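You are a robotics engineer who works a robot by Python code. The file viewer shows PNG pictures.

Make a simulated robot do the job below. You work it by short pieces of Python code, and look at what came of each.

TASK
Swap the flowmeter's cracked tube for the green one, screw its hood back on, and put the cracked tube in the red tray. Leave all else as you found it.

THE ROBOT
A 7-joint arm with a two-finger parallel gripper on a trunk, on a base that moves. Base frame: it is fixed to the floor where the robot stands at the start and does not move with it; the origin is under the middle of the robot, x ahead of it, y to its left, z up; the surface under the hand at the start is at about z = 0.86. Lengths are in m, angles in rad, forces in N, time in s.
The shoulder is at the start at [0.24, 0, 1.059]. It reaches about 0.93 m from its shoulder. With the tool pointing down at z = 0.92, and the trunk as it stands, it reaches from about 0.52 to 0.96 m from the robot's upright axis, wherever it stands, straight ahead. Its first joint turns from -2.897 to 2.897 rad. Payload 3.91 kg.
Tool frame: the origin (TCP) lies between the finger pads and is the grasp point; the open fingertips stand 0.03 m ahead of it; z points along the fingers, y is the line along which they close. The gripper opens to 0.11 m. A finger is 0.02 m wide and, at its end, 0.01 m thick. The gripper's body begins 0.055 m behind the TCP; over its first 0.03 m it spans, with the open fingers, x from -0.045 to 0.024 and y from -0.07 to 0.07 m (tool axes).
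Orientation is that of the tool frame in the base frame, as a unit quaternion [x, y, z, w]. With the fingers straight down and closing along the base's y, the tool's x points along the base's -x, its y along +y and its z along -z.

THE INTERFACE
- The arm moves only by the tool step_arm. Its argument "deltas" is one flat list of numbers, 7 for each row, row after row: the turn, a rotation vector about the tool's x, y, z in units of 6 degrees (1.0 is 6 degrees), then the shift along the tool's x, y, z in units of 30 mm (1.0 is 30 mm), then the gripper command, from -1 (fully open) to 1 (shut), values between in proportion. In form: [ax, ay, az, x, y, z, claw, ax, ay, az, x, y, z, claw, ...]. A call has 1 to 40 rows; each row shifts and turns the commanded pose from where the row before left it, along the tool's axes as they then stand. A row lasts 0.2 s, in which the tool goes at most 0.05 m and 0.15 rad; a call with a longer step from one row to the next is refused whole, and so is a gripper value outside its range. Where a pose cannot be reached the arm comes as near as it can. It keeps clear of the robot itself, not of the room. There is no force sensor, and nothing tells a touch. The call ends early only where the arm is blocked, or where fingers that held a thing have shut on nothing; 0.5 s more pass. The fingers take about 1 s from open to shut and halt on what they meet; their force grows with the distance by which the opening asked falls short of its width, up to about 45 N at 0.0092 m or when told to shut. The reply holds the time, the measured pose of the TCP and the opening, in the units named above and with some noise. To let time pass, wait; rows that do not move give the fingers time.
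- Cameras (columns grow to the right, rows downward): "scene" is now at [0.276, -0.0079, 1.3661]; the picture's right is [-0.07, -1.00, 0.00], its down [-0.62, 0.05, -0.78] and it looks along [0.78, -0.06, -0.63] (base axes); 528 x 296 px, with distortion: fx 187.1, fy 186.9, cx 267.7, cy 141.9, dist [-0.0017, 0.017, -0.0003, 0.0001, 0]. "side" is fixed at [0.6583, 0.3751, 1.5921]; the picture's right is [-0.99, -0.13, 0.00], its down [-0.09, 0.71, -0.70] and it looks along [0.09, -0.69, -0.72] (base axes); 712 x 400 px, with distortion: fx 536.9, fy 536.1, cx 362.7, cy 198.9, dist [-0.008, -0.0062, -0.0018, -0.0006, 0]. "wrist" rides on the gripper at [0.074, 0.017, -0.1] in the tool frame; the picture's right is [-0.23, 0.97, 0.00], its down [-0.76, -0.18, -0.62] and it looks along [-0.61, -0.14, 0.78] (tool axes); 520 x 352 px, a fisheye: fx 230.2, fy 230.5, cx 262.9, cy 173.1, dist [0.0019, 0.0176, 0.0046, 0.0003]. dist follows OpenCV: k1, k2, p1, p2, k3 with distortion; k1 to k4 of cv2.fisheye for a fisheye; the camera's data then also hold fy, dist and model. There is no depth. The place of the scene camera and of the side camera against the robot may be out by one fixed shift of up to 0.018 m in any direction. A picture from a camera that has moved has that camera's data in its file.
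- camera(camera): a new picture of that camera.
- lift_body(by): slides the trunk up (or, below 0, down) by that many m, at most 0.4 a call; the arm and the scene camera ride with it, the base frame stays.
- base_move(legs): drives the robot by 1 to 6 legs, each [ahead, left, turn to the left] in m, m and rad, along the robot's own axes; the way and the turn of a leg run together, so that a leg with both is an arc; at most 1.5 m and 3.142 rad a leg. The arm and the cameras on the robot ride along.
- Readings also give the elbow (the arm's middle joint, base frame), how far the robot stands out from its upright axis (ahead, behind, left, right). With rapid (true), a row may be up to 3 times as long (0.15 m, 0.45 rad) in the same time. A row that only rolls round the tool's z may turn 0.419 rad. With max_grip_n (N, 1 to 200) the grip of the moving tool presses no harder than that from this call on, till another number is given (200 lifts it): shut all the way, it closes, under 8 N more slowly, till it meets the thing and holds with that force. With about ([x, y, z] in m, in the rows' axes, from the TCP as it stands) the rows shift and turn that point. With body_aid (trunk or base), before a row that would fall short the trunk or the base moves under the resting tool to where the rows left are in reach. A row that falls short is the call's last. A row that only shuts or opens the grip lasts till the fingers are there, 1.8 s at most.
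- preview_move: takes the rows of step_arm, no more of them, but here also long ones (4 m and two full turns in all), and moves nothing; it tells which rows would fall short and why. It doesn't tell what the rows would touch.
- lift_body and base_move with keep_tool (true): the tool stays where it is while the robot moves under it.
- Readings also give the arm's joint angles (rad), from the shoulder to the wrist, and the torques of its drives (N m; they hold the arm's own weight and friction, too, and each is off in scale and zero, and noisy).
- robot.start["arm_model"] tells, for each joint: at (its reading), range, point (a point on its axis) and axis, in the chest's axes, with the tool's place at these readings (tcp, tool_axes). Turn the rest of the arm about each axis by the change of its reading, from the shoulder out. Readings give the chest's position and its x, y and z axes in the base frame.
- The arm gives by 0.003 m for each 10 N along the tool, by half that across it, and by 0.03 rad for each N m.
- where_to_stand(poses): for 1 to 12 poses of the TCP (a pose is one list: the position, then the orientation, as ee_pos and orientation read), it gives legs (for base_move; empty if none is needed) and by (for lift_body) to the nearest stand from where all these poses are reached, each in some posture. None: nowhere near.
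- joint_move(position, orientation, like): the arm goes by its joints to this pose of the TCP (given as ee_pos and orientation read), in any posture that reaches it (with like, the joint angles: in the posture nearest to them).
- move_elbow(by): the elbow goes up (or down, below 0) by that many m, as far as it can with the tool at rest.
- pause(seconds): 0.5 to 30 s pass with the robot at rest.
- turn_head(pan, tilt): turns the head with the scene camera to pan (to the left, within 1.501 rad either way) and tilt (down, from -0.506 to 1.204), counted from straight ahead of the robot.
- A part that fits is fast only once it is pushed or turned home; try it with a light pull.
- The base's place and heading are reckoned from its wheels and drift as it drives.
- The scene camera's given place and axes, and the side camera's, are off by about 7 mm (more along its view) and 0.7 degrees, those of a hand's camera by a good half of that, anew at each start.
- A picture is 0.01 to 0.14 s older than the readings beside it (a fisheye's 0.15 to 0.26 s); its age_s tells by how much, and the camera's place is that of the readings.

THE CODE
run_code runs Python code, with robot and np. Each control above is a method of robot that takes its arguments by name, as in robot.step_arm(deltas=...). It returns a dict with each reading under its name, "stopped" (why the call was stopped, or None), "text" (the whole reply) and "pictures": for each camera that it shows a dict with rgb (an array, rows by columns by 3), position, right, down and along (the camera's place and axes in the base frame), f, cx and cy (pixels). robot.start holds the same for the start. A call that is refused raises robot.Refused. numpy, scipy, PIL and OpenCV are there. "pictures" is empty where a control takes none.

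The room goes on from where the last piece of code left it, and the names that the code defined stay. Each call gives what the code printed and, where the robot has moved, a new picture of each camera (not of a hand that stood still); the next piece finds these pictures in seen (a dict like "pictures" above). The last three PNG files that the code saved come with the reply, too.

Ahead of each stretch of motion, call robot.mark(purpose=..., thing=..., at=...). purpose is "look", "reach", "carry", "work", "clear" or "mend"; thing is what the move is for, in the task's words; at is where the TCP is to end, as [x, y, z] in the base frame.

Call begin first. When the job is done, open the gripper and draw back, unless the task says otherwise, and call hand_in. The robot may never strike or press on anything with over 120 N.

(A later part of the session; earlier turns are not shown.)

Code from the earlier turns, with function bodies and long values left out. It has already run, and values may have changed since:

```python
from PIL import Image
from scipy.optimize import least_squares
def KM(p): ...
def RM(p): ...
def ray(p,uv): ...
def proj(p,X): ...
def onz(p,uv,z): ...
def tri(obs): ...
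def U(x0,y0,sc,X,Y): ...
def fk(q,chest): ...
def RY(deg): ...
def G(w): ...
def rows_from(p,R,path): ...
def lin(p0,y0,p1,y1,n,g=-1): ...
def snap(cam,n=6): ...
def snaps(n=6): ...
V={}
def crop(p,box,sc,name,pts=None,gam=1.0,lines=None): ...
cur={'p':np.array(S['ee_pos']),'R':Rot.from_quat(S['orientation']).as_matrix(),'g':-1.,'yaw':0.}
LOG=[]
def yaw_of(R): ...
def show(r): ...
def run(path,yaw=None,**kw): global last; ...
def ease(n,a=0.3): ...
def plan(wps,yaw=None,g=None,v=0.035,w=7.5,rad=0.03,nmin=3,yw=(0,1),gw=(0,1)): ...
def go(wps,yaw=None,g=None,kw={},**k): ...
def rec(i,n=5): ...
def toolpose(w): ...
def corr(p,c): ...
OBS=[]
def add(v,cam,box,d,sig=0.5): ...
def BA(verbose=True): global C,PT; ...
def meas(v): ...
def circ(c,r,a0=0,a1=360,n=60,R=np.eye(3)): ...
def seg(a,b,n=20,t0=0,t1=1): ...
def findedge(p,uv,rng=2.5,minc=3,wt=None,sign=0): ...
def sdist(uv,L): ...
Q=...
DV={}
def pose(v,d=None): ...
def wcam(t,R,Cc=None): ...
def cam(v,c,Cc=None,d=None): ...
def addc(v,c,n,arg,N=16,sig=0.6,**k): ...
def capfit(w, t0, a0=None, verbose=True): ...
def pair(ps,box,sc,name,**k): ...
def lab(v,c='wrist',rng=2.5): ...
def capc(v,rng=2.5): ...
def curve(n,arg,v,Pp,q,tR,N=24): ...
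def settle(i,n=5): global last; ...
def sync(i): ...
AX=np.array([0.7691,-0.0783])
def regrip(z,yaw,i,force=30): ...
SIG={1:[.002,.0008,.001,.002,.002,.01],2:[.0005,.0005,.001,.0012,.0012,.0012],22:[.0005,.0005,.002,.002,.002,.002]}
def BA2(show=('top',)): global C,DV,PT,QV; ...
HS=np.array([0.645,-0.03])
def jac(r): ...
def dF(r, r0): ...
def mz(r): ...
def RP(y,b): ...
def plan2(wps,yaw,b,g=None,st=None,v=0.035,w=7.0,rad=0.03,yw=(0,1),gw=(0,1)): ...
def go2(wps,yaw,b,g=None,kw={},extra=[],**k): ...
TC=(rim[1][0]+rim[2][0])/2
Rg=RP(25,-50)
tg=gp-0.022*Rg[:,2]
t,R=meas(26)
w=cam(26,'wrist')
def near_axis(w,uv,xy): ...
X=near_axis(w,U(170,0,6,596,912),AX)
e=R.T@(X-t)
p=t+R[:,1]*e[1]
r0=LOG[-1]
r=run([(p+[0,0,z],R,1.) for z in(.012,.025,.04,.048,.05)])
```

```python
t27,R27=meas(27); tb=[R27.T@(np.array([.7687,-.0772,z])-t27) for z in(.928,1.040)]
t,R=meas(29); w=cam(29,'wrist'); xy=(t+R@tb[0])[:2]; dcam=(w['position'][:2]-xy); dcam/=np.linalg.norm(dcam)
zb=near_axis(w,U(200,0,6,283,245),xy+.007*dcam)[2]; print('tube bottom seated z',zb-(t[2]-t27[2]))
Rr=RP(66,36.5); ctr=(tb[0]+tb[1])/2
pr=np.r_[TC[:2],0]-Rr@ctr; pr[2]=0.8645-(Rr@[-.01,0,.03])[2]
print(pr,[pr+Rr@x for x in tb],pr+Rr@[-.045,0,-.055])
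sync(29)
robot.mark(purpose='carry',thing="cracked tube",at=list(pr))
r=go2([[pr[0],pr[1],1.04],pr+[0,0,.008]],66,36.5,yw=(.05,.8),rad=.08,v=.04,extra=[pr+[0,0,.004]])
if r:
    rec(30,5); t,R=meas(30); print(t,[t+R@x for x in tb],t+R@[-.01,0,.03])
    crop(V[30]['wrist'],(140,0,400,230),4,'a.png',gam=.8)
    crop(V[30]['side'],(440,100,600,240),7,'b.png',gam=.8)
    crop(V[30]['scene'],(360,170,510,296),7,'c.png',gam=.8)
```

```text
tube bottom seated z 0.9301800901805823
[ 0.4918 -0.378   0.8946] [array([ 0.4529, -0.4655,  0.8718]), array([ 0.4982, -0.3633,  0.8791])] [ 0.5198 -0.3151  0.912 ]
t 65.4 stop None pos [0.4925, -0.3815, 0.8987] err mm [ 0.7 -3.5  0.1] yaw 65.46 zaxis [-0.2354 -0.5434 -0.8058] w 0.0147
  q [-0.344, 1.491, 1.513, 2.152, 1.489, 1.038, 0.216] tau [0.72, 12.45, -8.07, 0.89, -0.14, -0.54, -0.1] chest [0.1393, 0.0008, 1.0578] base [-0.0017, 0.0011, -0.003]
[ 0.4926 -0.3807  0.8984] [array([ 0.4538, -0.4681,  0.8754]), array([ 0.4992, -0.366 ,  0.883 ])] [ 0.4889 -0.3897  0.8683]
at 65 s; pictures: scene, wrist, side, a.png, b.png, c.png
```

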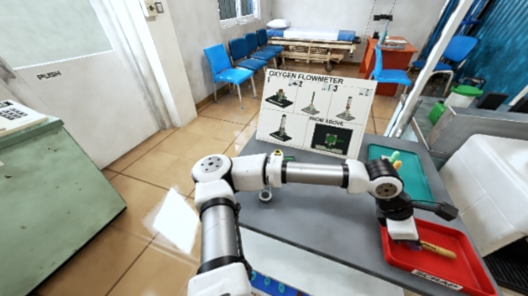

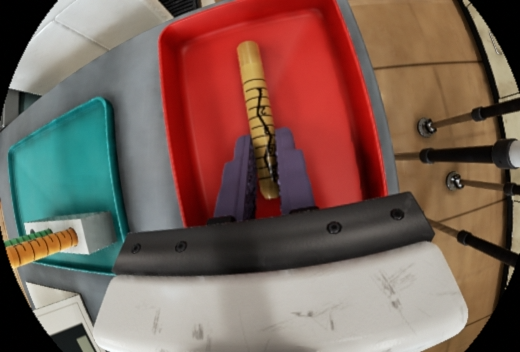

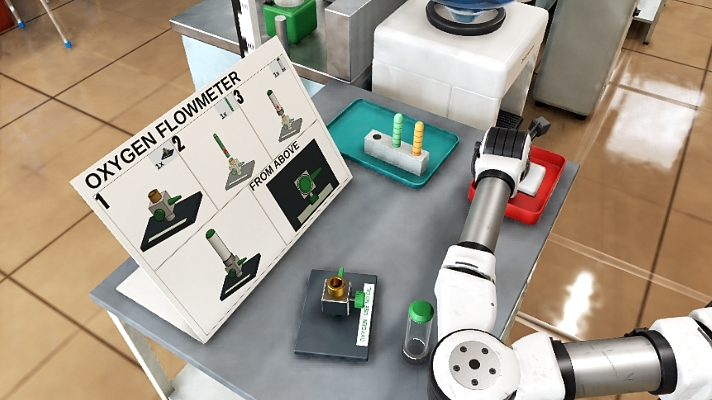

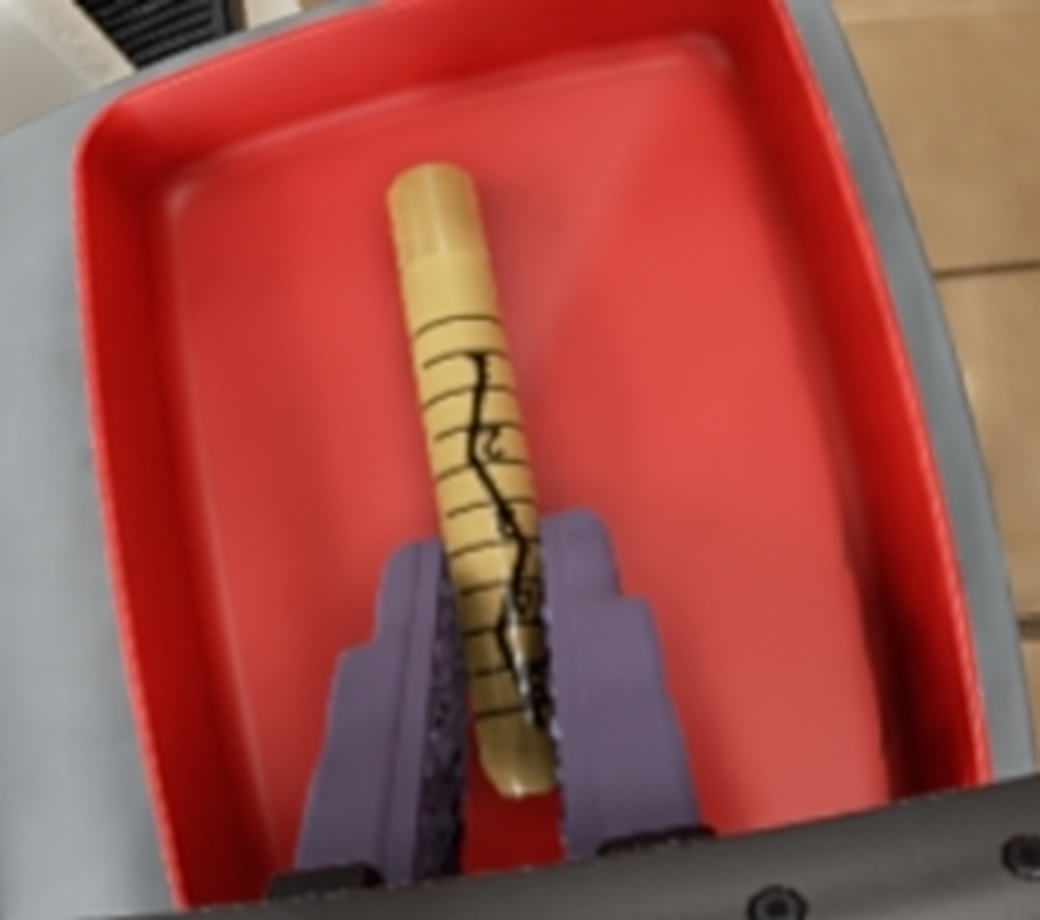

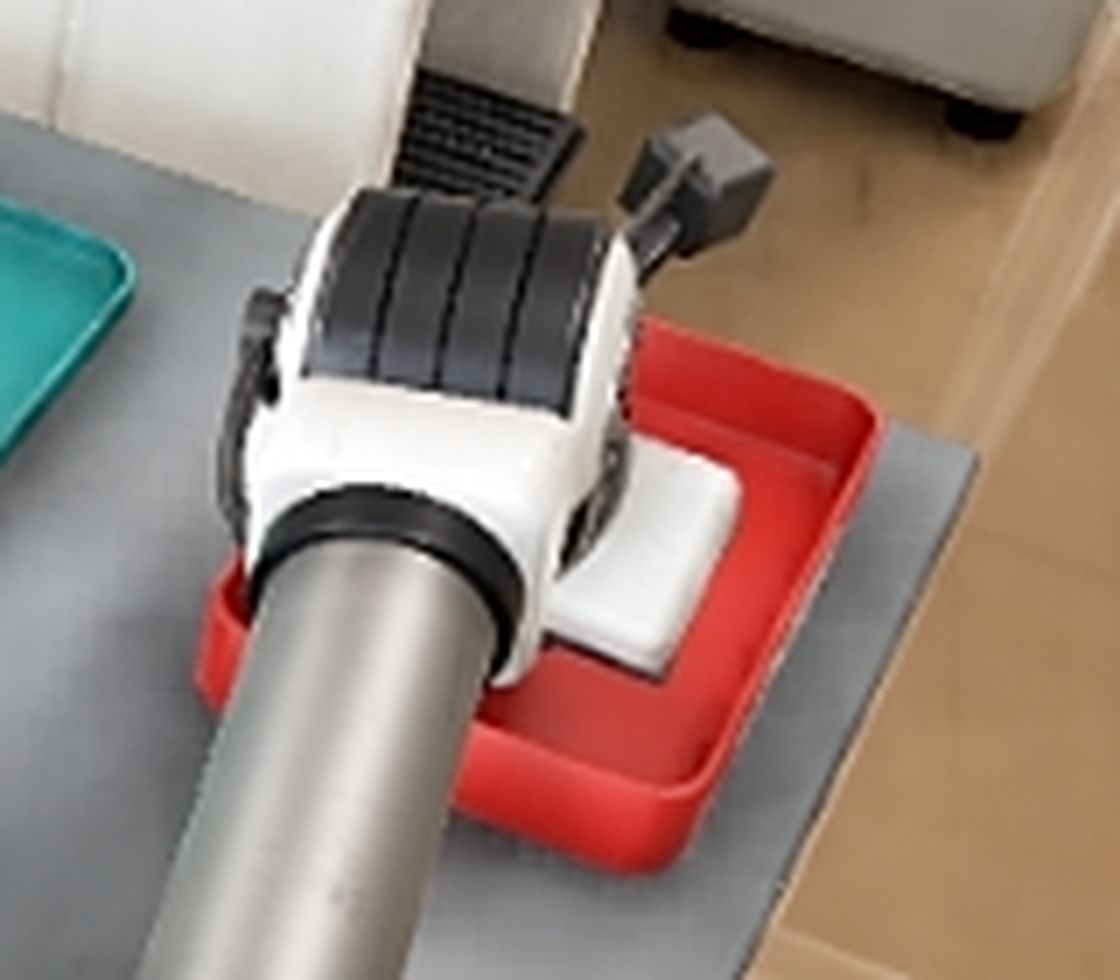

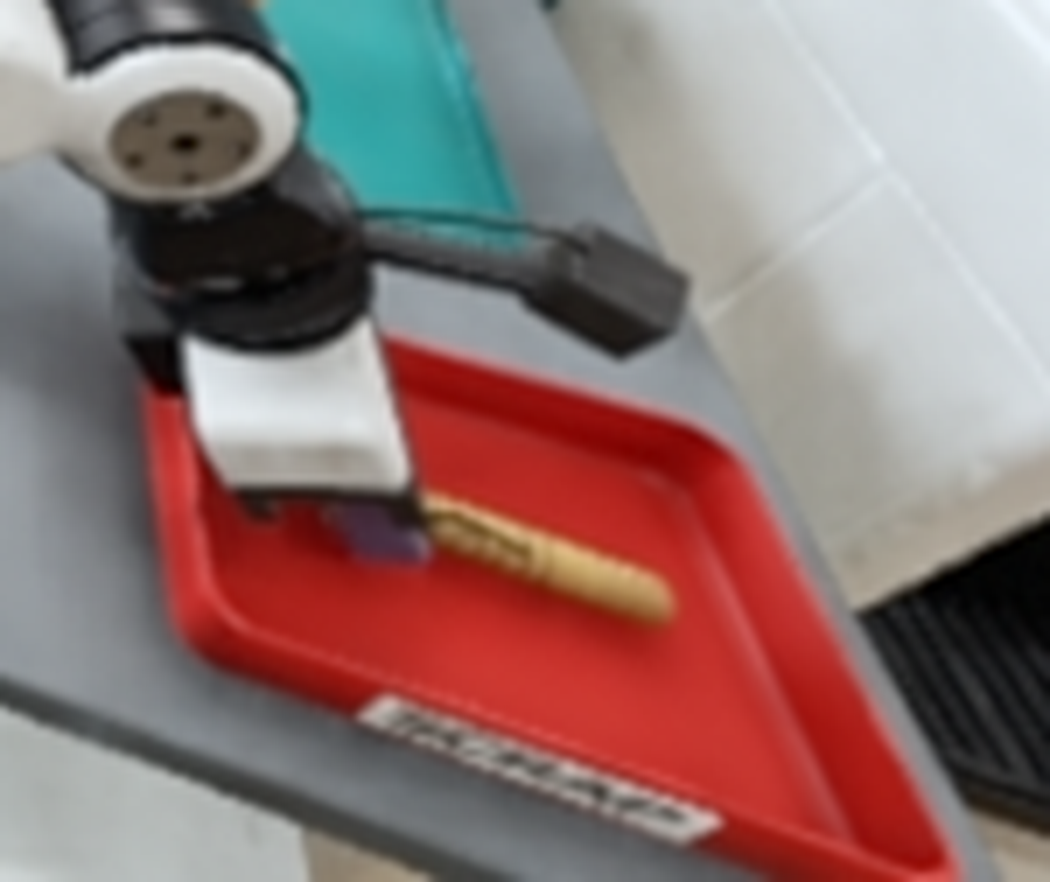

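```python
r0=LOG[-1]
r=run([(cur['p']+[0,0,-.003],cur['R'],1.),(cur['p']+[0,0,-.005],cur['R'],1.)]); print(dF(r,r0),r['elbow'])
robot.mark(purpose='clear',thing="cracked tube",at=list(cur['p']))
r=run([(cur['p'],cur['R'],G(0.034))])
rec(31,5); print(meas(31)[0])
crop(V[31]['wrist'],(0,170,150,300),8,'a.png',gam=.8)
crop(V[31]['side'],(355,100,445,185),12,'b.png',gam=.9)
crop(V[9]['wrist'],(70,180,170,280),10,'c.png',gam=.9);
```

```text
t 66.2 stop None pos [0.4944, -0.3807, 0.8936] err mm [ 2.6 -2.7  0. ] yaw 65.54 zaxis [-0.2371 -0.5468 -0.803 ] w 0.0147
  q [-0.349, 1.482, 1.524, 2.152, 1.494, 1.031, 0.225] tau [0.51, 12.85, -6.26, 0.43, 0.18, 0.21, -0.13] chest [0.139, 0.0009, 1.0579] base [-0.0017, 0.0011, -0.003]
[ 0.65  0.03 -3.76  0.25 -0.18  0.08] [0.5891, 0.0889, 1.0276]
t 66.9 stop None pos [0.4943, -0.3802, 0.8943] err mm [ 2.5 -2.2  0.7] yaw 65.71 zaxis [-0.2391 -0.5461 -0.8029] w 0.0338
  q [-0.349, 1.482, 1.522, 2.15, 1.491, 1.033, 0.225] tau [0.94, 11.72, -5.97, 1.35, -0.06, -0.15, -0.07] chest [0.1392, 0.0009, 1.0578] base [-0.0017, 0.0011, -0.003]
[ 0.4938 -0.3801  0.8939]
at 67 s; pictures: scene, wrist, side, a.png, b.png, c.png
```

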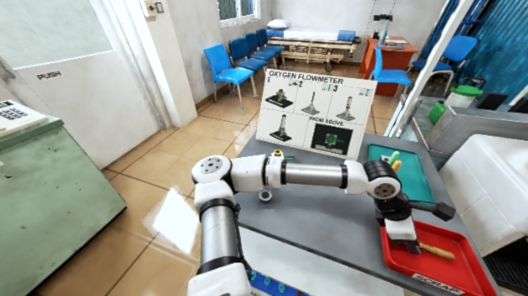

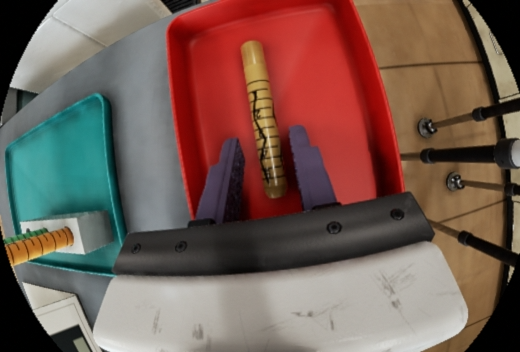

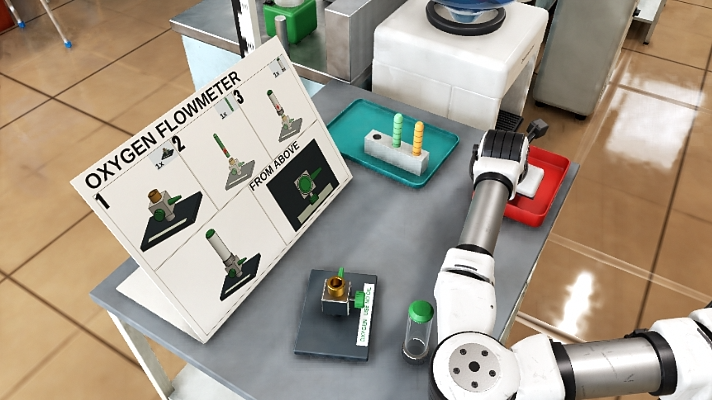

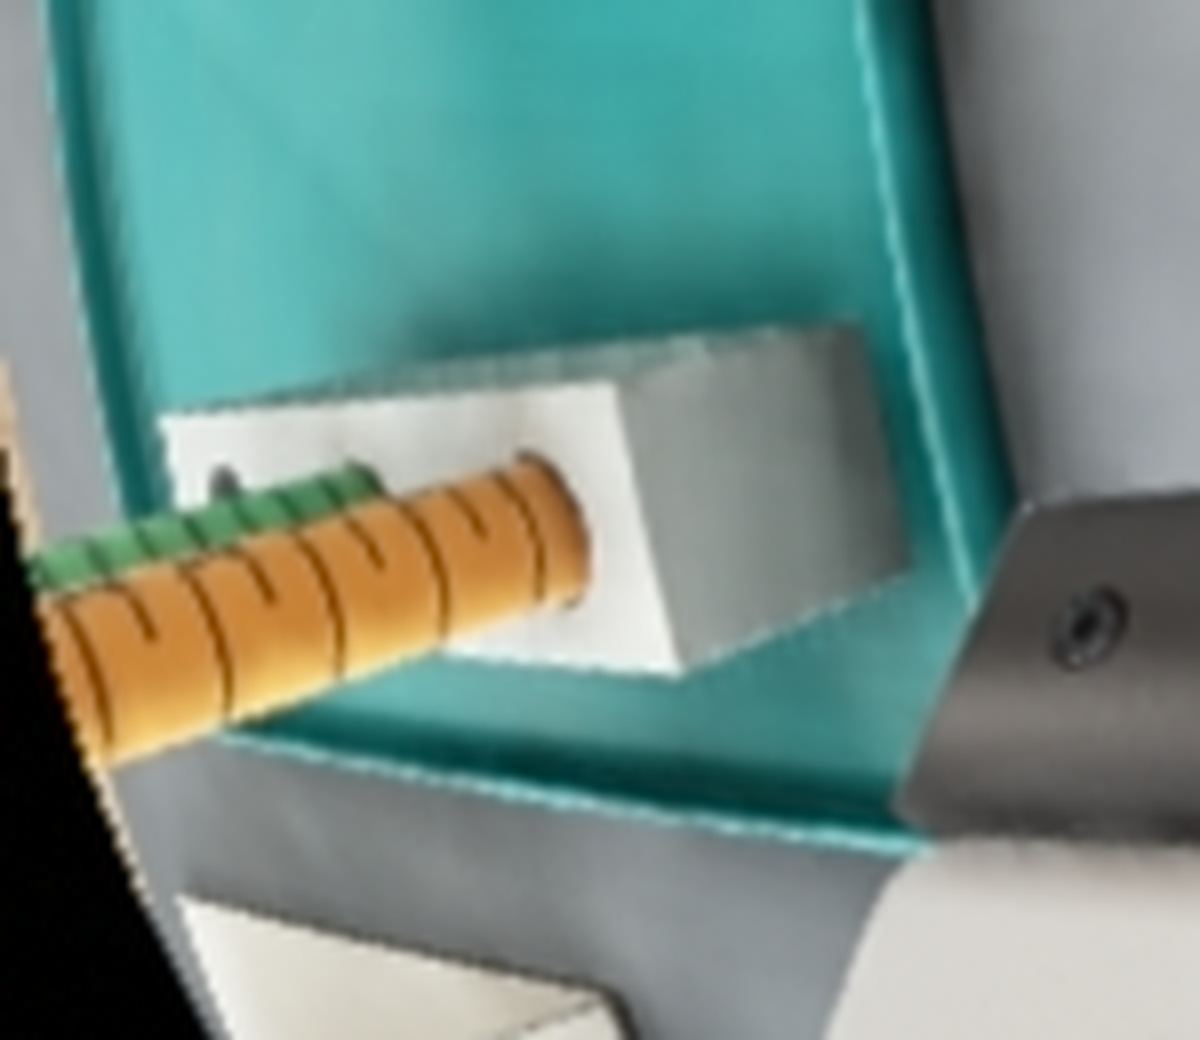

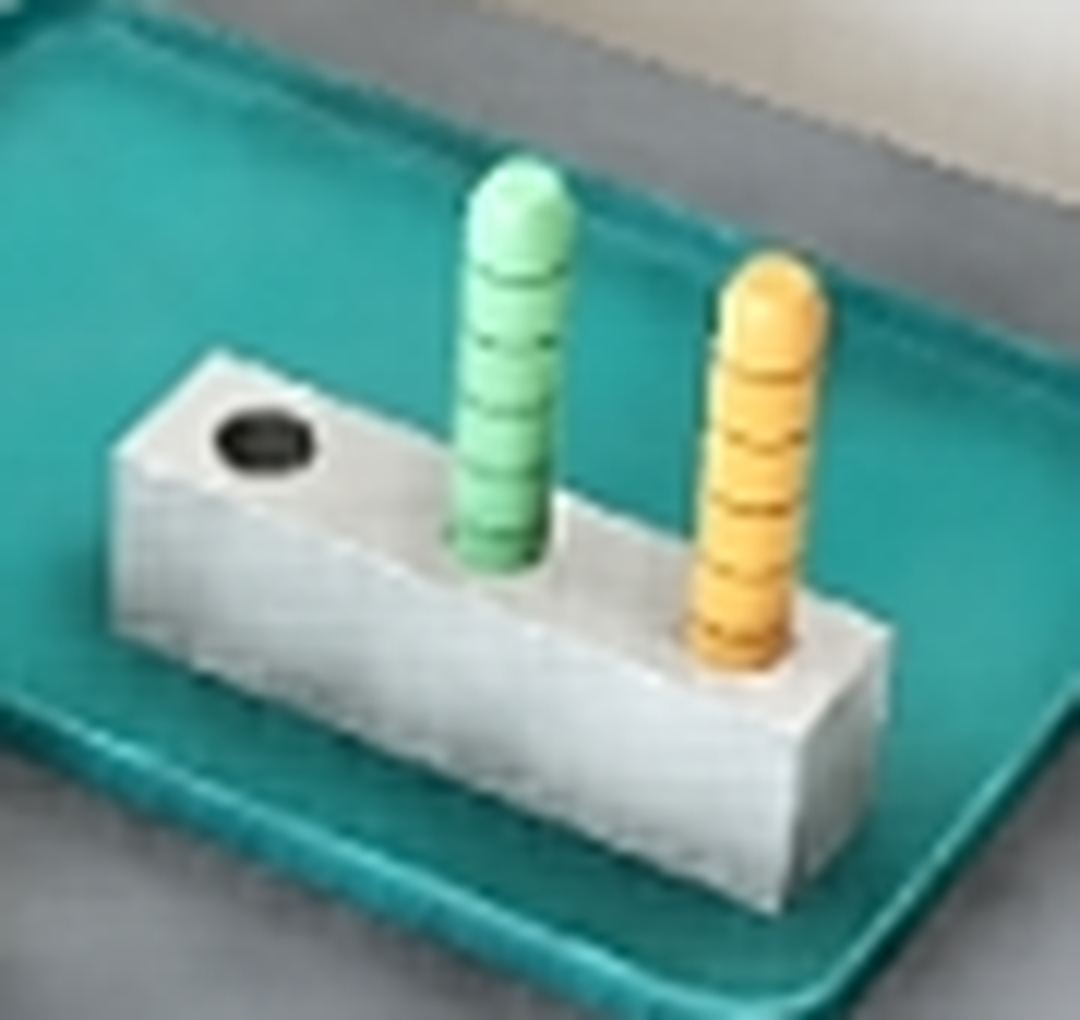

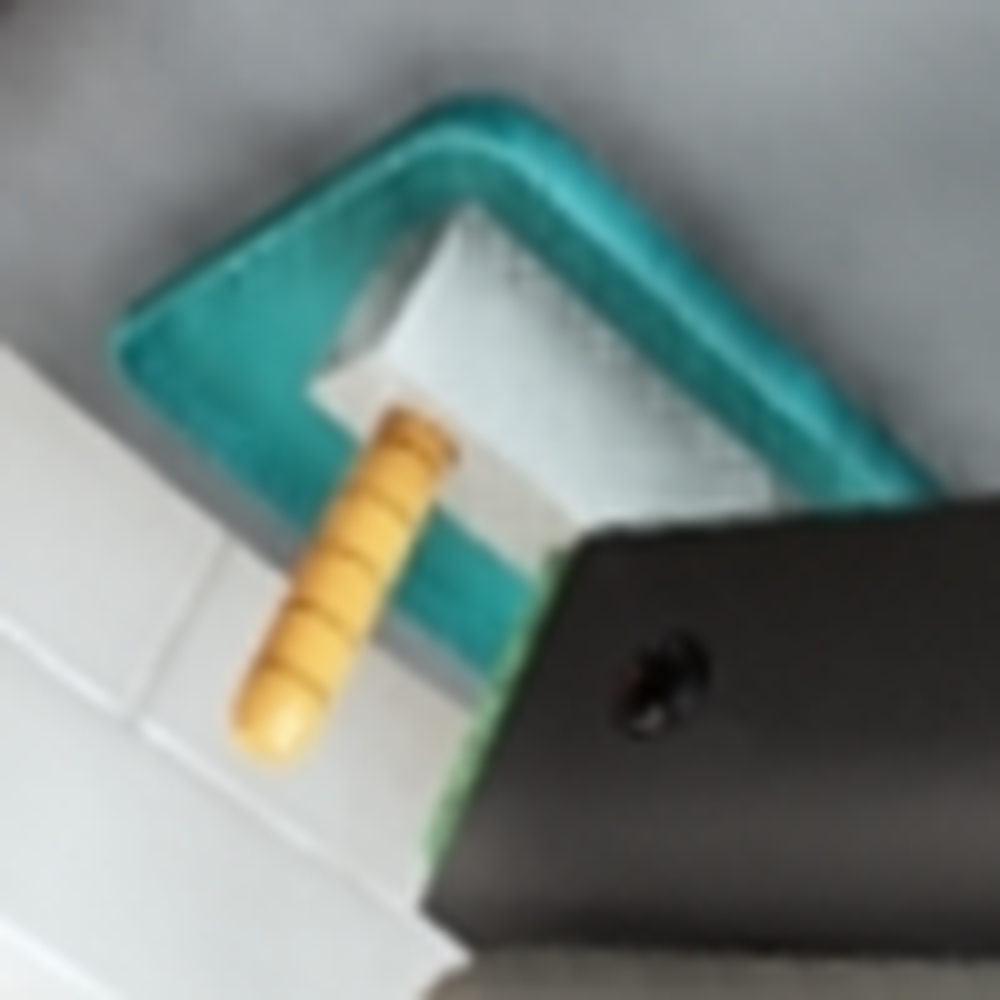

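```python
add(31,'wrist',(0,170,8),{'Rnr':(616,379),'Rnl':(683,679),'Rfr':(158,416),'Rnlb':(913,570),'Sbr':(177,893)})
add(31,'side',(355,100,12),{'Rnr':(896,630),'Rnl':(800,737),'Rfr':(216,347),'Rfl':(110,448),'Rnlb':(783,918),'hole':(265,441)})
add(9,'wrist',(70,180,10),{'Rnr':(305,392),'Rnl':(386,348),'Rnlb':(470,198),'otop':(279,725)})
add(24,'wrist',(0,10,5),{'Lnr':(679,186),'Lfr':(612,238),'Lnl':(1003,690),'Lfl':(933,722),'Pfr':(313,408),'Pfl':(703,901),'Bnr':(489,590),'Bfr':(378,688),'Bnl':(640,775),'noz':(374,420),'Sbl':(456,1001)})
add(26,'wrist',(170,0,6),{'Bnr':(340,172),'Bnl':(660,180),'Bfr':(312,348),'noz':(37,178),'Pfl':(752,197)})
def prefit(v):
    ob=[o for o in OBS if o[0]==v and o[1]=='wrist' and o[2] in PT]
    s=least_squares(lambda d:np.r_[((proj(cam(v,'wrist',d=d),[PT[o[2]] for o in ob])-[o[3] for o in ob])/.7).ravel(),d/np.array(SIG.get(v,[.0004]*3+[.0012]*3))],np.zeros(6),x_scale=.001); DV[v]=s.x; print(v,(s.x*1e3).round(1),s.cost)
for v in(6,16): prefit(v)
Q['zt']=(.860,.002)
for v in (24,26,31): SIG[v]=[.0007]*3+[.002]*3
BA2(('top','gtop','otop','hole','Rnr','Rnl','Rfr','Rfl','Rnlb'))
print('body centre',np.mean([PT[k] for k in('Bfl','Bfr','Bnl','Bnr')],0),'rack centre',np.mean([PT[k] for k in('Rfl','Rfr','Rnl','Rnr')],0))
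```

```text
6 [  0.5   0.   -0.1   0.1  -1.9 -49.9] 5.691839333671576
16 [  0.2  -0.    0.2  -0.4  -1.3 -65. ] 3.263565175424891
0 side Pfl [ 0.2 -1.1]
1 scene Lfl [0. 1.]
1 scene F+- [1.  0.3]
0 scene F-- [ 0.2 -1.4]
0 wrist F+- [-0.3 -1.2]
6 wrist Pfl [-0.5 -1.3]
7 wrist Pfl [-1.2 -0.2]
22 wrist Pnl [-0.5  1.2]
22 wrist Pfr [0.2 1.3]
22 side Bnl [-1.1 -0. ]
31 wrist Sbr [54. 13.]
24 wrist Pfr [-0.1  1.9]
26 wrist Bnr [-1.  -0.8]
26 wrist Bnl [-0.9 -1.4]
26 wrist Bfr [-1.3 -1. ]
26 wrist noz [-2.7  0.1]
0 wrist far 11 mean 0.53 sd 0.87
2 wrist far 8 mean 0.41 sd 0.91
3 wrist caplow 16 mean 0.41 sd 1.22
{'side': array([-0.0076, -0.0072,  0.0121, -0.0061, -0.008 , -0.0072]), 'scene': array([ 0.0065, -0.0118,  0.0135,  0.0059, -0.0112, -0.012 ]), 'wrist': array([-0.0021, -0.0017, -0.0072,  0.0022,  0.0026, -0.0057])} cost 317.12822219293923 
sig wrist [0.0002 0.0005 0.0008 0.0018 0.0015 0.0012] 
 {'zt': 0.863, 'zp': 0.8722, 'rt': 0.012, 'rc': 0.0163, 'dz': 0.0094, 'fa': 0.0096, 'fz': 0.0304, 'fy': 0.0007, 'h6': 0.0008, 'h7': 0.0014, 'zb': 0.9272}
dv 0 [ 0.1 -0.1 -0.3 -0.5  0.1 -0.3] [ 0.5354 -0.1474  1.2098]
dv 1 [-1.9 -0.7  1.  -1.2  4.   1.9] [ 0.7459 -0.0799  1.1048]
dv 2 [-0.3  0.7  0.8  0.5  0.2  0.5] [ 0.7727 -0.0779  1.0218]
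dv 3 [ 0.1 -0.2 -0.1  0.2 -0.9 -0. ] [ 0.7694 -0.0781  1.021 ]
dv 4 [ 0.  -0.1 -0.   0.4 -0.3  0.6] [ 0.7691 -0.0784  1.0211]
dv 5 [  0.   -0.2  -0.2  -0.2  -0.3 -16.6] [ 0.769  -0.0782  1.0213]
dv 6 [  0.6   0.4   0.2   0.1  -1.9 -49.9] [ 0.7691 -0.0782  1.0222]
dv 7 [ 0.2  0.7 -0.1  1.2 -2.9 -0.3] [ 0.7692 -0.0785  1.0222]
dv 9 [ 0.1  0.  -0.1  0.  -0.   0. ] [ 0.7686 -0.0803  1.0234]
dv 16 [  0.2  -0.    0.2  -0.4  -1.3 -65. ] [ 0.7691 -0.0785  1.0243]
dv 22 [ 0.7 -0.1 -0.4 -0.5 -1.   0.1] [ 0.7696 -0.0789  1.1549]
dv 24 [-0.1 -0.  -0.1 -0.   0.  -0. ] [ 0.645  -0.0302  0.9513]
dv 26 [-0.1 -0.4 -0.3 -0.1  0.  -0. ] [ 0.7545 -0.0858  1.0248]
dv 31 [ 0.1  0.1  0.1  0.  -0.   0. ] [ 0.4939 -0.38    0.8939]
Rfl [ 0.7892 -0.5135  0.86  ] [0.0016 0.001  0.0011]
Rfr [ 0.7684 -0.4946  0.9004] [0.0016 0.0014 0.0017]
Rnl [ 0.6625 -0.4082  0.9015] [0.0014 0.001  0.0015]
Rnlb [ 0.6621 -0.409   0.8619] [0.0015 0.001  0.0018]
Rnr [ 0.6485 -0.4379  0.9011] [0.0018 0.0012 0.0018]
gtop [ 0.7153 -0.45    0.9684] [0.0014 0.0029 0.0025]
hole [ 0.757  -0.4695  0.9014] [0.0015 0.0032 0.0029]
otop [ 0.6742 -0.4331  0.9673] [0.001  0.0018 0.0016]
top [ 0.769  -0.0782  1.0517] [0.0003 0.0003 0.0007]
body centre [ 0.7696 -0.0781  0.9273] rack centre [ 0.7171 -0.4636  0.8908]
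at 67 s; pictures: none, as the robot has not moved
```

```python
OBS=[o for o in OBS if not((o[0]==31 and o[2]=='Sbr') or o[2]=='Rfl')]
import scipy.optimize, types
def GN(f,x0,**k):
    if 'max_nfev' not in k: return scipy.optimize.least_squares(f,x0,**k)
    x=x0.copy()
    for it in range(3):
        r=f(x); J=np.array([(f(x+1e-6*e)-r)/1e-6 for e in np.eye(len(x))]).T; d=np.zeros(len(x))
        for j in range(8):
            w=(1+(r+J@d)**2)**-.25; d=-np.linalg.lstsq(J*w[:,None],r*w,rcond=None)[0]
        x=x+d
    r=f(x); return types.SimpleNamespace(x=x,jac=J*w[:,None],cost=np.sum(np.sqrt(1+r*r)-1),fun=r)
least_squares=GN
BA2(('top','gtop','otop','hole','Rnr','Rnl','Rfr','Rnlb'))
print('body centre',np.mean([PT[k] for k in('Bfl','Bfr','Bnl','Bnr')],0),'rack centre',(PT['Rfr']+PT['Rnl'])/2)
```

```text
1 side F-- [ 1.  -0.3]
1 side F-+ [ 0.7 -1. ]
1 scene F+- [1.1 0.4]
0 scene F-- [-0.  -1.4]
0 wrist F+- [-0.2 -1.1]
7 wrist Bnl [0.5 1.1]
22 wrist Pnl [-0.5  1.3]
22 side Bnl [-1.1 -0.1]
26 wrist noz [-1.1  0.2]
0 wrist far 11 mean 0.45 sd 0.88
7 wrist line 3 mean 0.39 sd 0.09
3 wrist caplow 16 mean 0.41 sd 1.21
{'side': array([-0.0121, -0.0063,  0.0116, -0.0041, -0.0017, -0.0075]), 'scene': array([ 0.0059, -0.0124,  0.0115,  0.006 , -0.0106, -0.0118]), 'wrist': array([-0.002 , -0.0012, -0.008 ,  0.0032,  0.002 , -0.0065])} cost 140.4855429484341 
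sig wrist [0.0002 0.0004 0.0006 0.0015 0.0012 0.0011] 
 {'zt': 0.8607, 'zp': 0.8742, 'rt': 0.012, 'rc': 0.0164, 'dz': 0.0093, 'fa': 0.0097, 'fz': 0.03, 'fy': 0.0008, 'h6': 0.0008, 'h7': 0.0014, 'zb': 0.9287}
dv 0 [ 0.1 -0.1 -0.1 -0.1 -0.3 -0.7] [ 0.5354 -0.1474  1.21  ]
dv 1 [-1.9 -0.9  1.3 -0.2  3.7  5.3] [ 0.7458 -0.0802  1.1051]
dv 2 [-0.5  0.7  1.1  0.1  0.3  0.3] [ 0.7725 -0.0779  1.0221]
dv 3 [-0.  -0.3 -0.1  0.1 -0.6 -0. ] [ 0.7692 -0.0782  1.0211]
dv 4 [-0.1 -0.1  0.1  0.3 -0.1  0.3] [ 0.769  -0.0784  1.0212]
dv 5 [ -0.1  -0.3  -0.3  -0.9   0.2 -25.9] [ 0.7689 -0.0783  1.0212]
dv 6 [  0.5   0.4   0.   -1.3   0.6 -67.9] [ 0.769  -0.0782  1.0221]
dv 7 [ 0.   0.6 -0.1  0.1 -0.2 -0.9] [ 0.769  -0.0786  1.0222]
dv 9 [ 0.   0.1 -0.2  0.7 -0.3  0. ] [ 0.7686 -0.0803  1.0234]
dv 16 [  0.1  -0.1   0.1  -0.7  -0.6 -71.4] [ 0.769  -0.0785  1.0242]
dv 22 [ 0.2  0.3 -0.5  1.  -0.7 -1. ] [ 0.7691 -0.0785  1.1548]
dv 24 [-0.4  0.3  0.  -0.1 -0.4 -0.3] [ 0.6447 -0.0298  0.9514]
dv 26 [-0.2 -1.   0.2 -0.9 -0.1 -0.2] [ 0.7544 -0.0863  1.0252]
dv 31 [ 0.1 -0.   0.3 -0.  -0.3  0. ] [ 0.494  -0.3802  0.8942]
Rfr [ 0.7658 -0.4931  0.9033] [0.0014 0.0013 0.0014]
Rnl [ 0.6616 -0.4077  0.903 ] [0.0009 0.0009 0.0012]
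Rnlb [ 0.6612 -0.4086  0.8637] [0.0009 0.0009 0.0013]
Rnr [ 0.6475 -0.4373  0.9025] [0.0009 0.001  0.0012]
gtop [ 0.7135 -0.4493  0.9707] [0.0013 0.0028 0.0024]
hole [ 0.7546 -0.4683  0.9042] [0.0012 0.0031 0.0027]
otop [ 0.673  -0.4327  0.9692] [0.0008 0.0015 0.0013]
top [ 0.769  -0.0783  1.0525] [0.0002 0.0002 0.0006]
body centre [ 0.7691 -0.0781  0.9287] rack centre [ 0.7137 -0.4504  0.9032]
at 67 s; pictures: none, as the robot has not moved
```

```python
sync(31)
GT=np.array([0.7136,-0.4500]); pg=np.r_[GT,0.955]
robot.mark(purpose='reach',thing="green tube",at=list(pg))
wps=[cur['p']+[0.01,0.0,0.145],[*GT,1.05],pg]
path,st=plan2(wps,156,0,G(0.04),yw=(.1,.75),gw=(.3,.6),rad=.04)
for p_,R_,g_ in path: print(p_,'tip',p_+.03*R_[:,2],'wrist',p_-.205*R_[:,2])
r=go2(wps,156,0,G(0.04),yw=(.1,.75),gw=(.3,.6),rad=.04,extra=[pg])
if r:
    rec(32,5); print(meas(32),r['elbow'])
    w=cam(32,'wrist'); L=[proj(w,circ([*GT,z],rr)) for z,rr in((.903,.008),(.969,.0075),(.975,.005))]
    crop(V[32]['wrist'],(190,60,350,230),7,'a.png',gam=.9,lines=L,pts=proj(w,[PT[k] for k in('Rfr','Rnl','Rnr','hole')]))
    crop(V[32]['side'],(355,80,445,185),10,'b.png',gam=.9)
```

```text
[ 0.4941 -0.3801  0.8981] tip [ 0.4868 -0.3964  0.874 ] wrist [ 0.5437 -0.2687  1.0629]
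[ 0.4956 -0.3801  0.9204] tip [ 0.4884 -0.3964  0.8963] wrist [ 0.5452 -0.2687  1.0852]
[ 0.4979 -0.3801  0.9536] tip [ 0.4918 -0.3963  0.9291] wrist [ 0.5401 -0.2696  1.121 ]
[ 0.4997 -0.3801  0.9792] tip [ 0.4956 -0.3958  0.9539] wrist [ 0.5274 -0.273   1.1518]
[ 0.5012 -0.3801  1.    ] tip [ 0.499  -0.395   0.9741] wrist [ 0.5156 -0.2785  1.1775]
[ 0.5053 -0.3811  1.0181] tip [ 0.5049 -0.3949  0.9915] wrist [ 0.5081 -0.2866  1.2   ]
[ 0.5152 -0.3841  1.0317] tip [ 0.5162 -0.3966  1.0045] wrist [ 0.5081 -0.2981  1.2177]
[ 0.5292 -0.3886  1.0389] tip [ 0.5314 -0.3998  1.0111] wrist [ 0.5143 -0.3123  1.2286]
[ 0.5444 -0.3936  1.041 ] tip [ 0.5474 -0.4033  1.0128] wrist [ 0.5236 -0.3277  1.2341]
[ 0.5595 -0.3987  1.0418] tip [ 0.5631 -0.4067  1.0132] wrist [ 0.5351 -0.3436  1.2378]
[ 0.5748 -0.4038  1.0426] tip [ 0.5786 -0.4102  1.0136] wrist [ 0.5489 -0.3594  1.2411]
[ 0.5904 -0.409   1.0435] tip [ 0.5941 -0.4139  1.0141] wrist [ 0.5651 -0.375   1.2441]
[ 0.6067 -0.4144  1.0443] tip [ 0.61   -0.4179  1.0147] wrist [ 0.5841 -0.3901  1.2466]
[ 0.6242 -0.4202  1.0453] tip [ 0.6268 -0.4225  1.0155] wrist [ 0.6059 -0.4046  1.2489]
[ 0.6437 -0.4267  1.0463] tip [ 0.6455 -0.4279  1.0164] wrist [ 0.6315 -0.4184  1.2508]
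[ 0.6673 -0.4346  1.0475] tip [ 0.668  -0.4349  1.0176] wrist [ 0.6624 -0.432   1.2525]
[ 0.6982 -0.4449  1.0439] tip [ 0.6982 -0.4449  1.0139] wrist [ 0.6982 -0.4449  1.2489]
[ 0.7134 -0.4499  1.0152] tip [ 0.7134 -0.4499  0.9852] wrist [ 0.7134 -0.4499  1.2202]
[ 0.7136 -0.45    0.9813] tip [ 0.7136 -0.45    0.9513] wrist [ 0.7136 -0.45    1.1863]
[ 0.7136 -0.45    0.9591] tip [ 0.7136 -0.45    0.9291] wrist [ 0.7136 -0.45    1.1641]
[ 0.7136 -0.45    0.955 ] tip [ 0.7136 -0.45    0.925 ] wrist [ 0.7136 -0.45    1.16  ]
t 71.5 stop None pos [0.7126, -0.4513, 0.9525] err mm [-1.  -1.3 -2.5] yaw 156.23 zaxis [-0.0007  0.0063 -1.    ] w 0.04
  q [0.244, 1.787, 1.649, 1.026, 1.346, 1.623, -0.852] tau [0.23, 20.22, -6.52, -0.75, 0.12, -0.02, -0.08] chest [0.1393, 0.0008, 1.0578] base [-0.0017, 0.0011, -0.003]
(array([ 0.7126, -0.4505,  0.9522]), array([[ 0.9151, -0.4032, -0.0011],
       [-0.4032, -0.9151,  0.0065],
       [-0.0037, -0.0055, -1.    ]])) [0.5716, -0.1197, 1.1325]
at 72 s; pictures: scene, wrist, side, a.png, b.png
```

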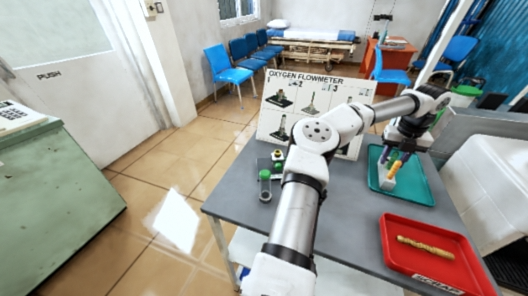

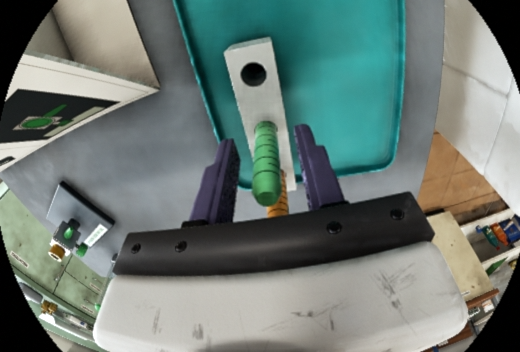

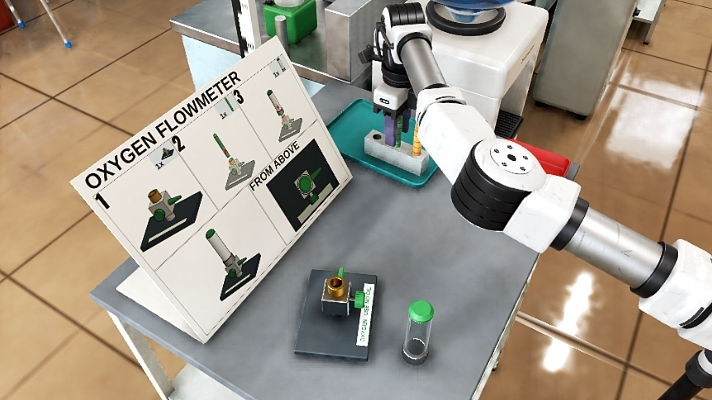

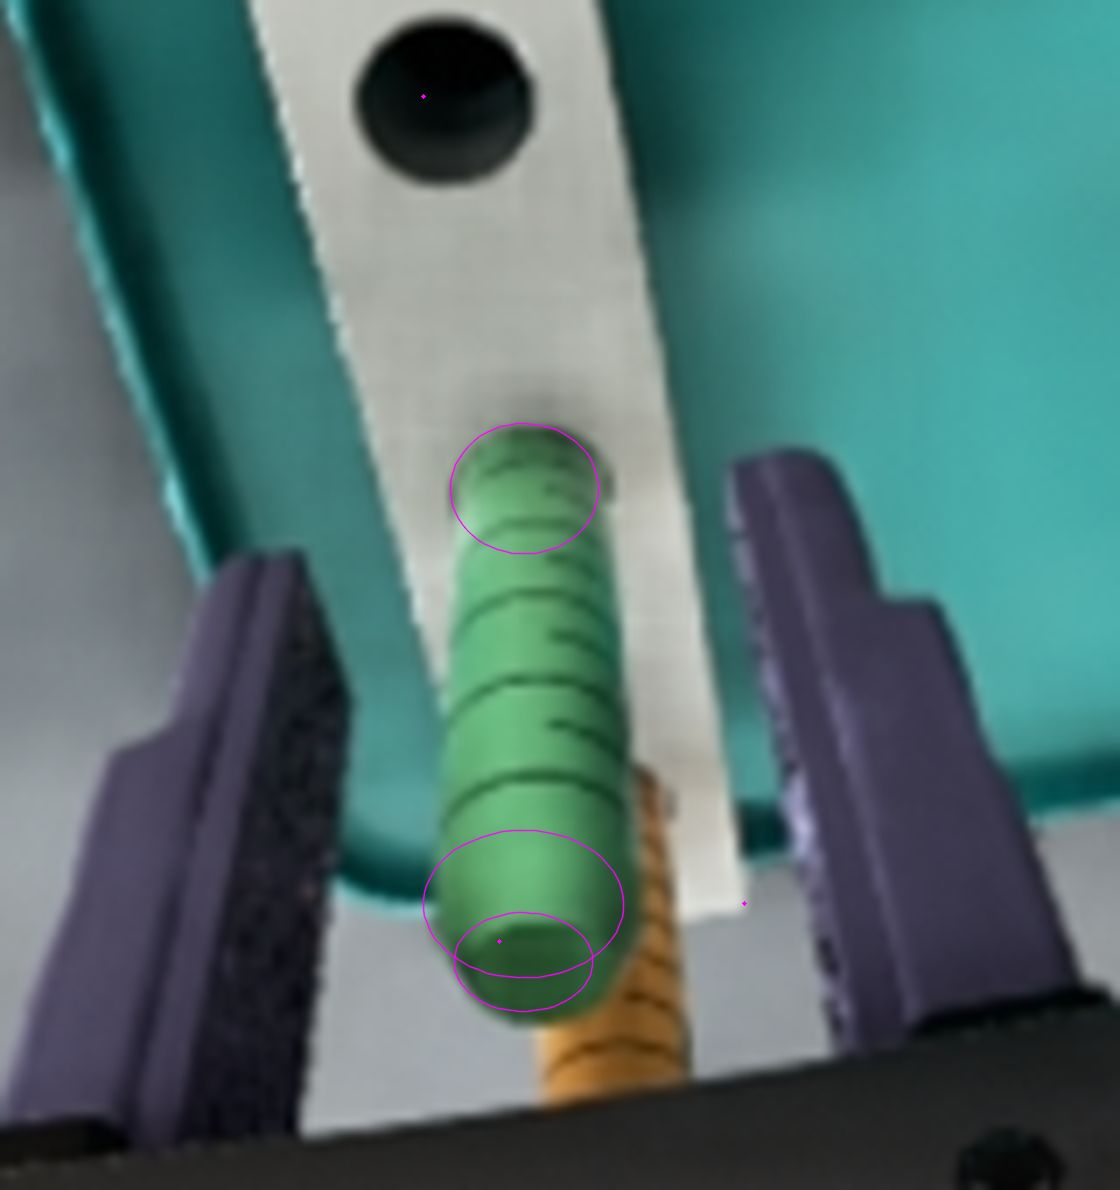

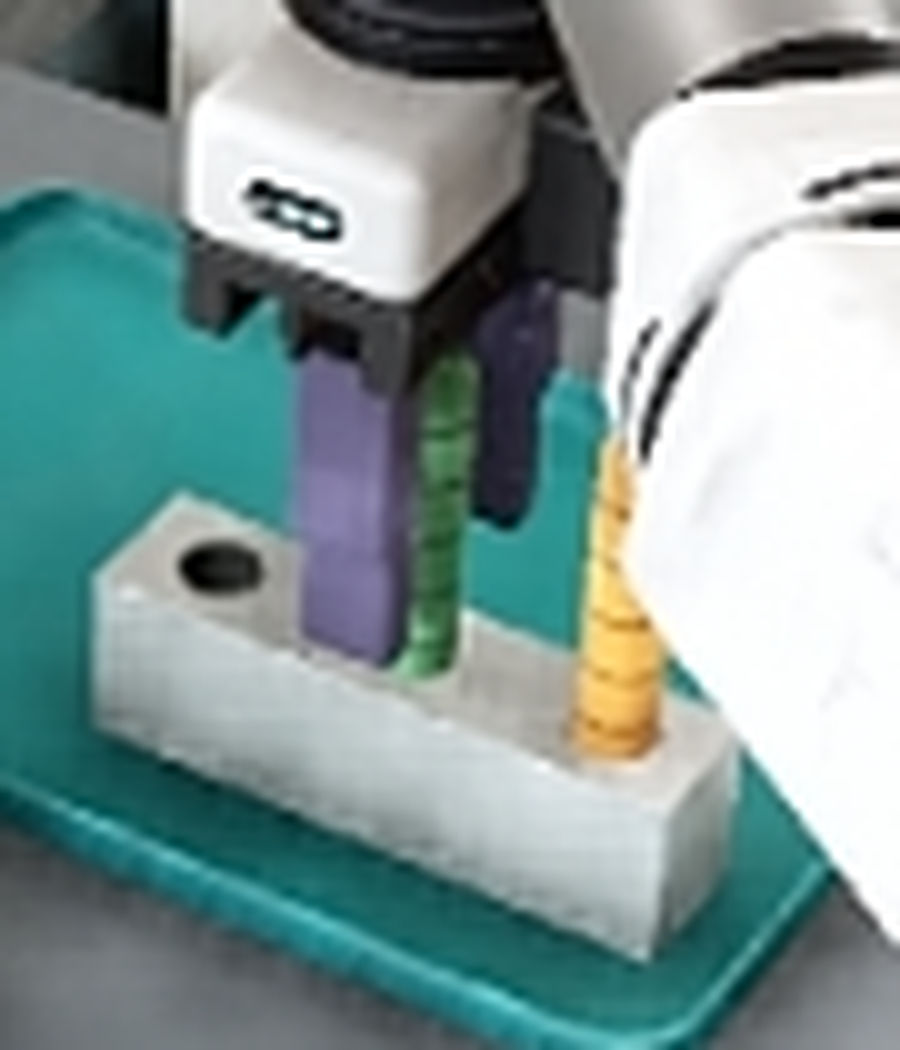

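```python
t,R=meas(32); w=cam(32,'wrist')
a=onz(w,U(190,60,7,538,972),0.9757); b=onz(w,U(190,60,7,531,490),0.903); print(a,b,R.T@(a-t),R.T@(b-t))
sync(32); xy=(0.65*a+0.35*b)[:2]; p=np.r_[xy,0.953]; R=RY(156)
robot.mark(purpose='reach',thing="green tube",at=list(p))
r=run([(p,R,G(0.026)),(p,R,1.)],max_grip_n=25); r0=LOG[-1]
rec(33,5); print(meas(33)[0])
robot.mark(purpose='carry',thing="green tube",at=list(p+[0,0,.02]))
r=run([(p+[0,0,z],R,1.) for z in(.003,.01,.02)]); print(dF(r,r0))
rec(34,3); print(meas(34)[0])
pair([V[33]['wrist'],V[34]['wrist']],(200,30,340,230),5,'a.png',gam=.8)
```

```text
[ 0.7128 -0.4507  0.9757] [ 0.7131 -0.4506  0.903 ] [ 0.0002  0.0001 -0.0235] [0.0007 0.0002 0.0492]
t 73.2 stop None pos [0.7128, -0.4501, 0.9534] err mm [-0.1  0.6  0.4] yaw 155.76 zaxis [-0.0047 -0.0031 -1.    ] w 0.0152
  q [0.237, 1.787, 1.644, 1.033, 1.346, 1.616, -0.843] tau [0.89, 20.83, -7.12, -1.28, 0.05, 0.07, -0.12] chest [0.1393, 0.0008, 1.0578] base [-0.0017, 0.0011, -0.003]
[ 0.7128 -0.4499  0.9532]
t 74.2 stop None pos [0.7146, -0.4511, 0.9743] err mm [ 1.7 -0.4  1.3] yaw 155.76 zaxis [-0.0047 -0.0031 -1.    ] w 0.0152
  q [0.25, 1.813, 1.632, 1.005, 1.332, 1.648, -0.831] tau [0.69, 21.09, -6.84, -1.07, 0.0, 0.08, -0.07] chest [0.1392, 0.0008, 1.0578] base [-0.0017, 0.0011, -0.003]
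[-0.49  0.78 -0.31 -0.13 -0.07 -0.05]
[ 0.7135 -0.4511  0.9743]
at 74 s; pictures: scene, wrist, side, a.png
```

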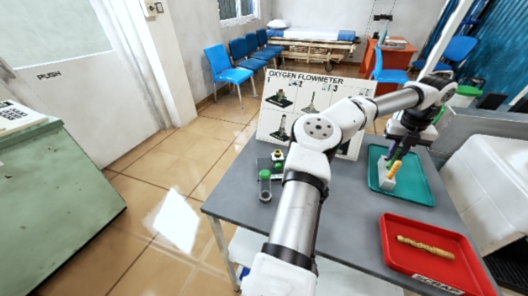

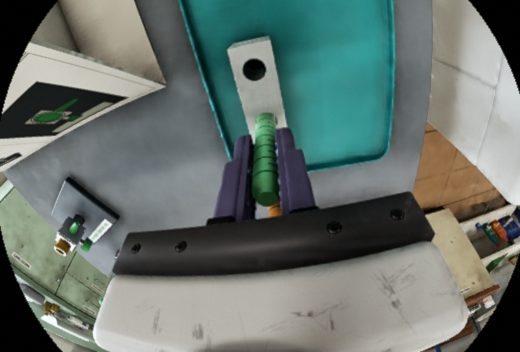

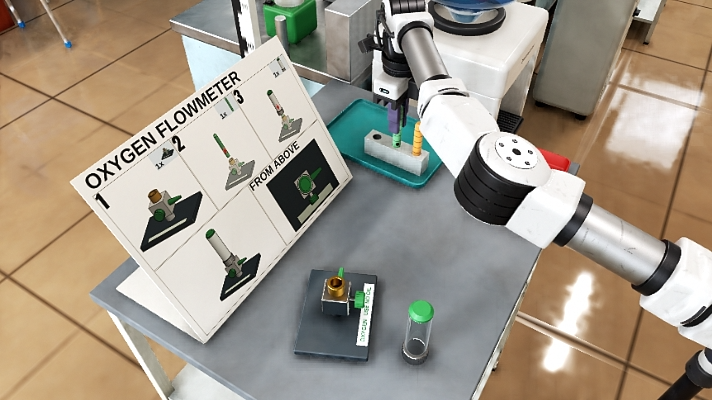

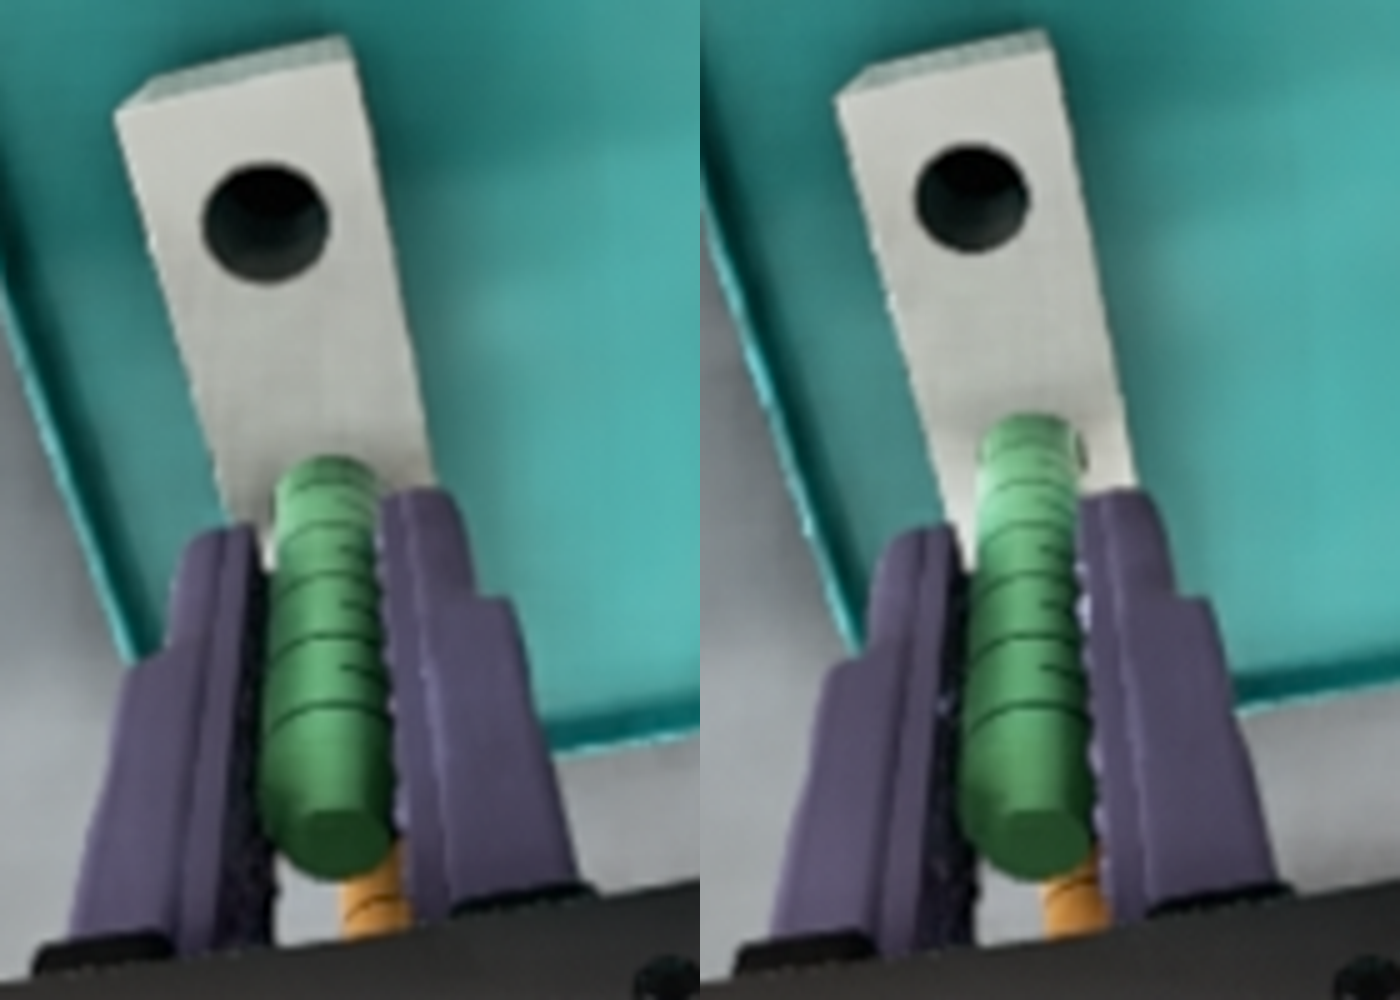

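```python
AX=np.array([0.7690,-0.0783])
pi_=np.r_[AX,1.043]
robot.mark(purpose='carry',thing="green tube",at=list(pi_))
r=go2([[*cur['p'][:2],1.085],[*AX,1.085],pi_],91,0,yw=(.15,.85),rad=.05,extra=[pi_])
if r:
    rec(35,6); t,R=meas(35); print(t,R[:,2],r['elbow'])
    for c,box,sc,nm in(('wrist',(230,60,300,140),14,'a.png'),('side',(310,250,365,315),16,'b.png')):
        w=cam(35,c); L=[proj(w,circ([*AX,.948],rr)) for rr in(.008,.012)]+[proj(w,circ(t+R@[0.0003,0,.0874],.007))]
        Image.fromarray(np.hstack([crop(V[35][c],box,sc,None,gam=.9),crop(V[35][c],box,sc,None,gam=.9,lines=L)])).save(nm)
```

```text
t 78.5 stop None pos [0.7702, -0.0766, 1.0439] err mm [1.2 1.7 0.9] yaw 90.97 zaxis [ 0.0057 -0.0056 -1.    ] w 0.0152
  q [-0.66, 1.852, 1.368, 1.532, 1.293, 1.77, 0.623] tau [0.61, 17.14, -8.15, -1.62, -0.01, 0.09, -0.09] chest [0.1392, 0.0008, 1.0583] base [-0.0017, 0.0011, -0.003]
[ 0.77   -0.0771  1.0434] [ 0.0053 -0.0045 -1.    ] [0.5354, 0.1863, 1.1665]
at 78 s; pictures: scene, wrist, side, a.png, b.png
```

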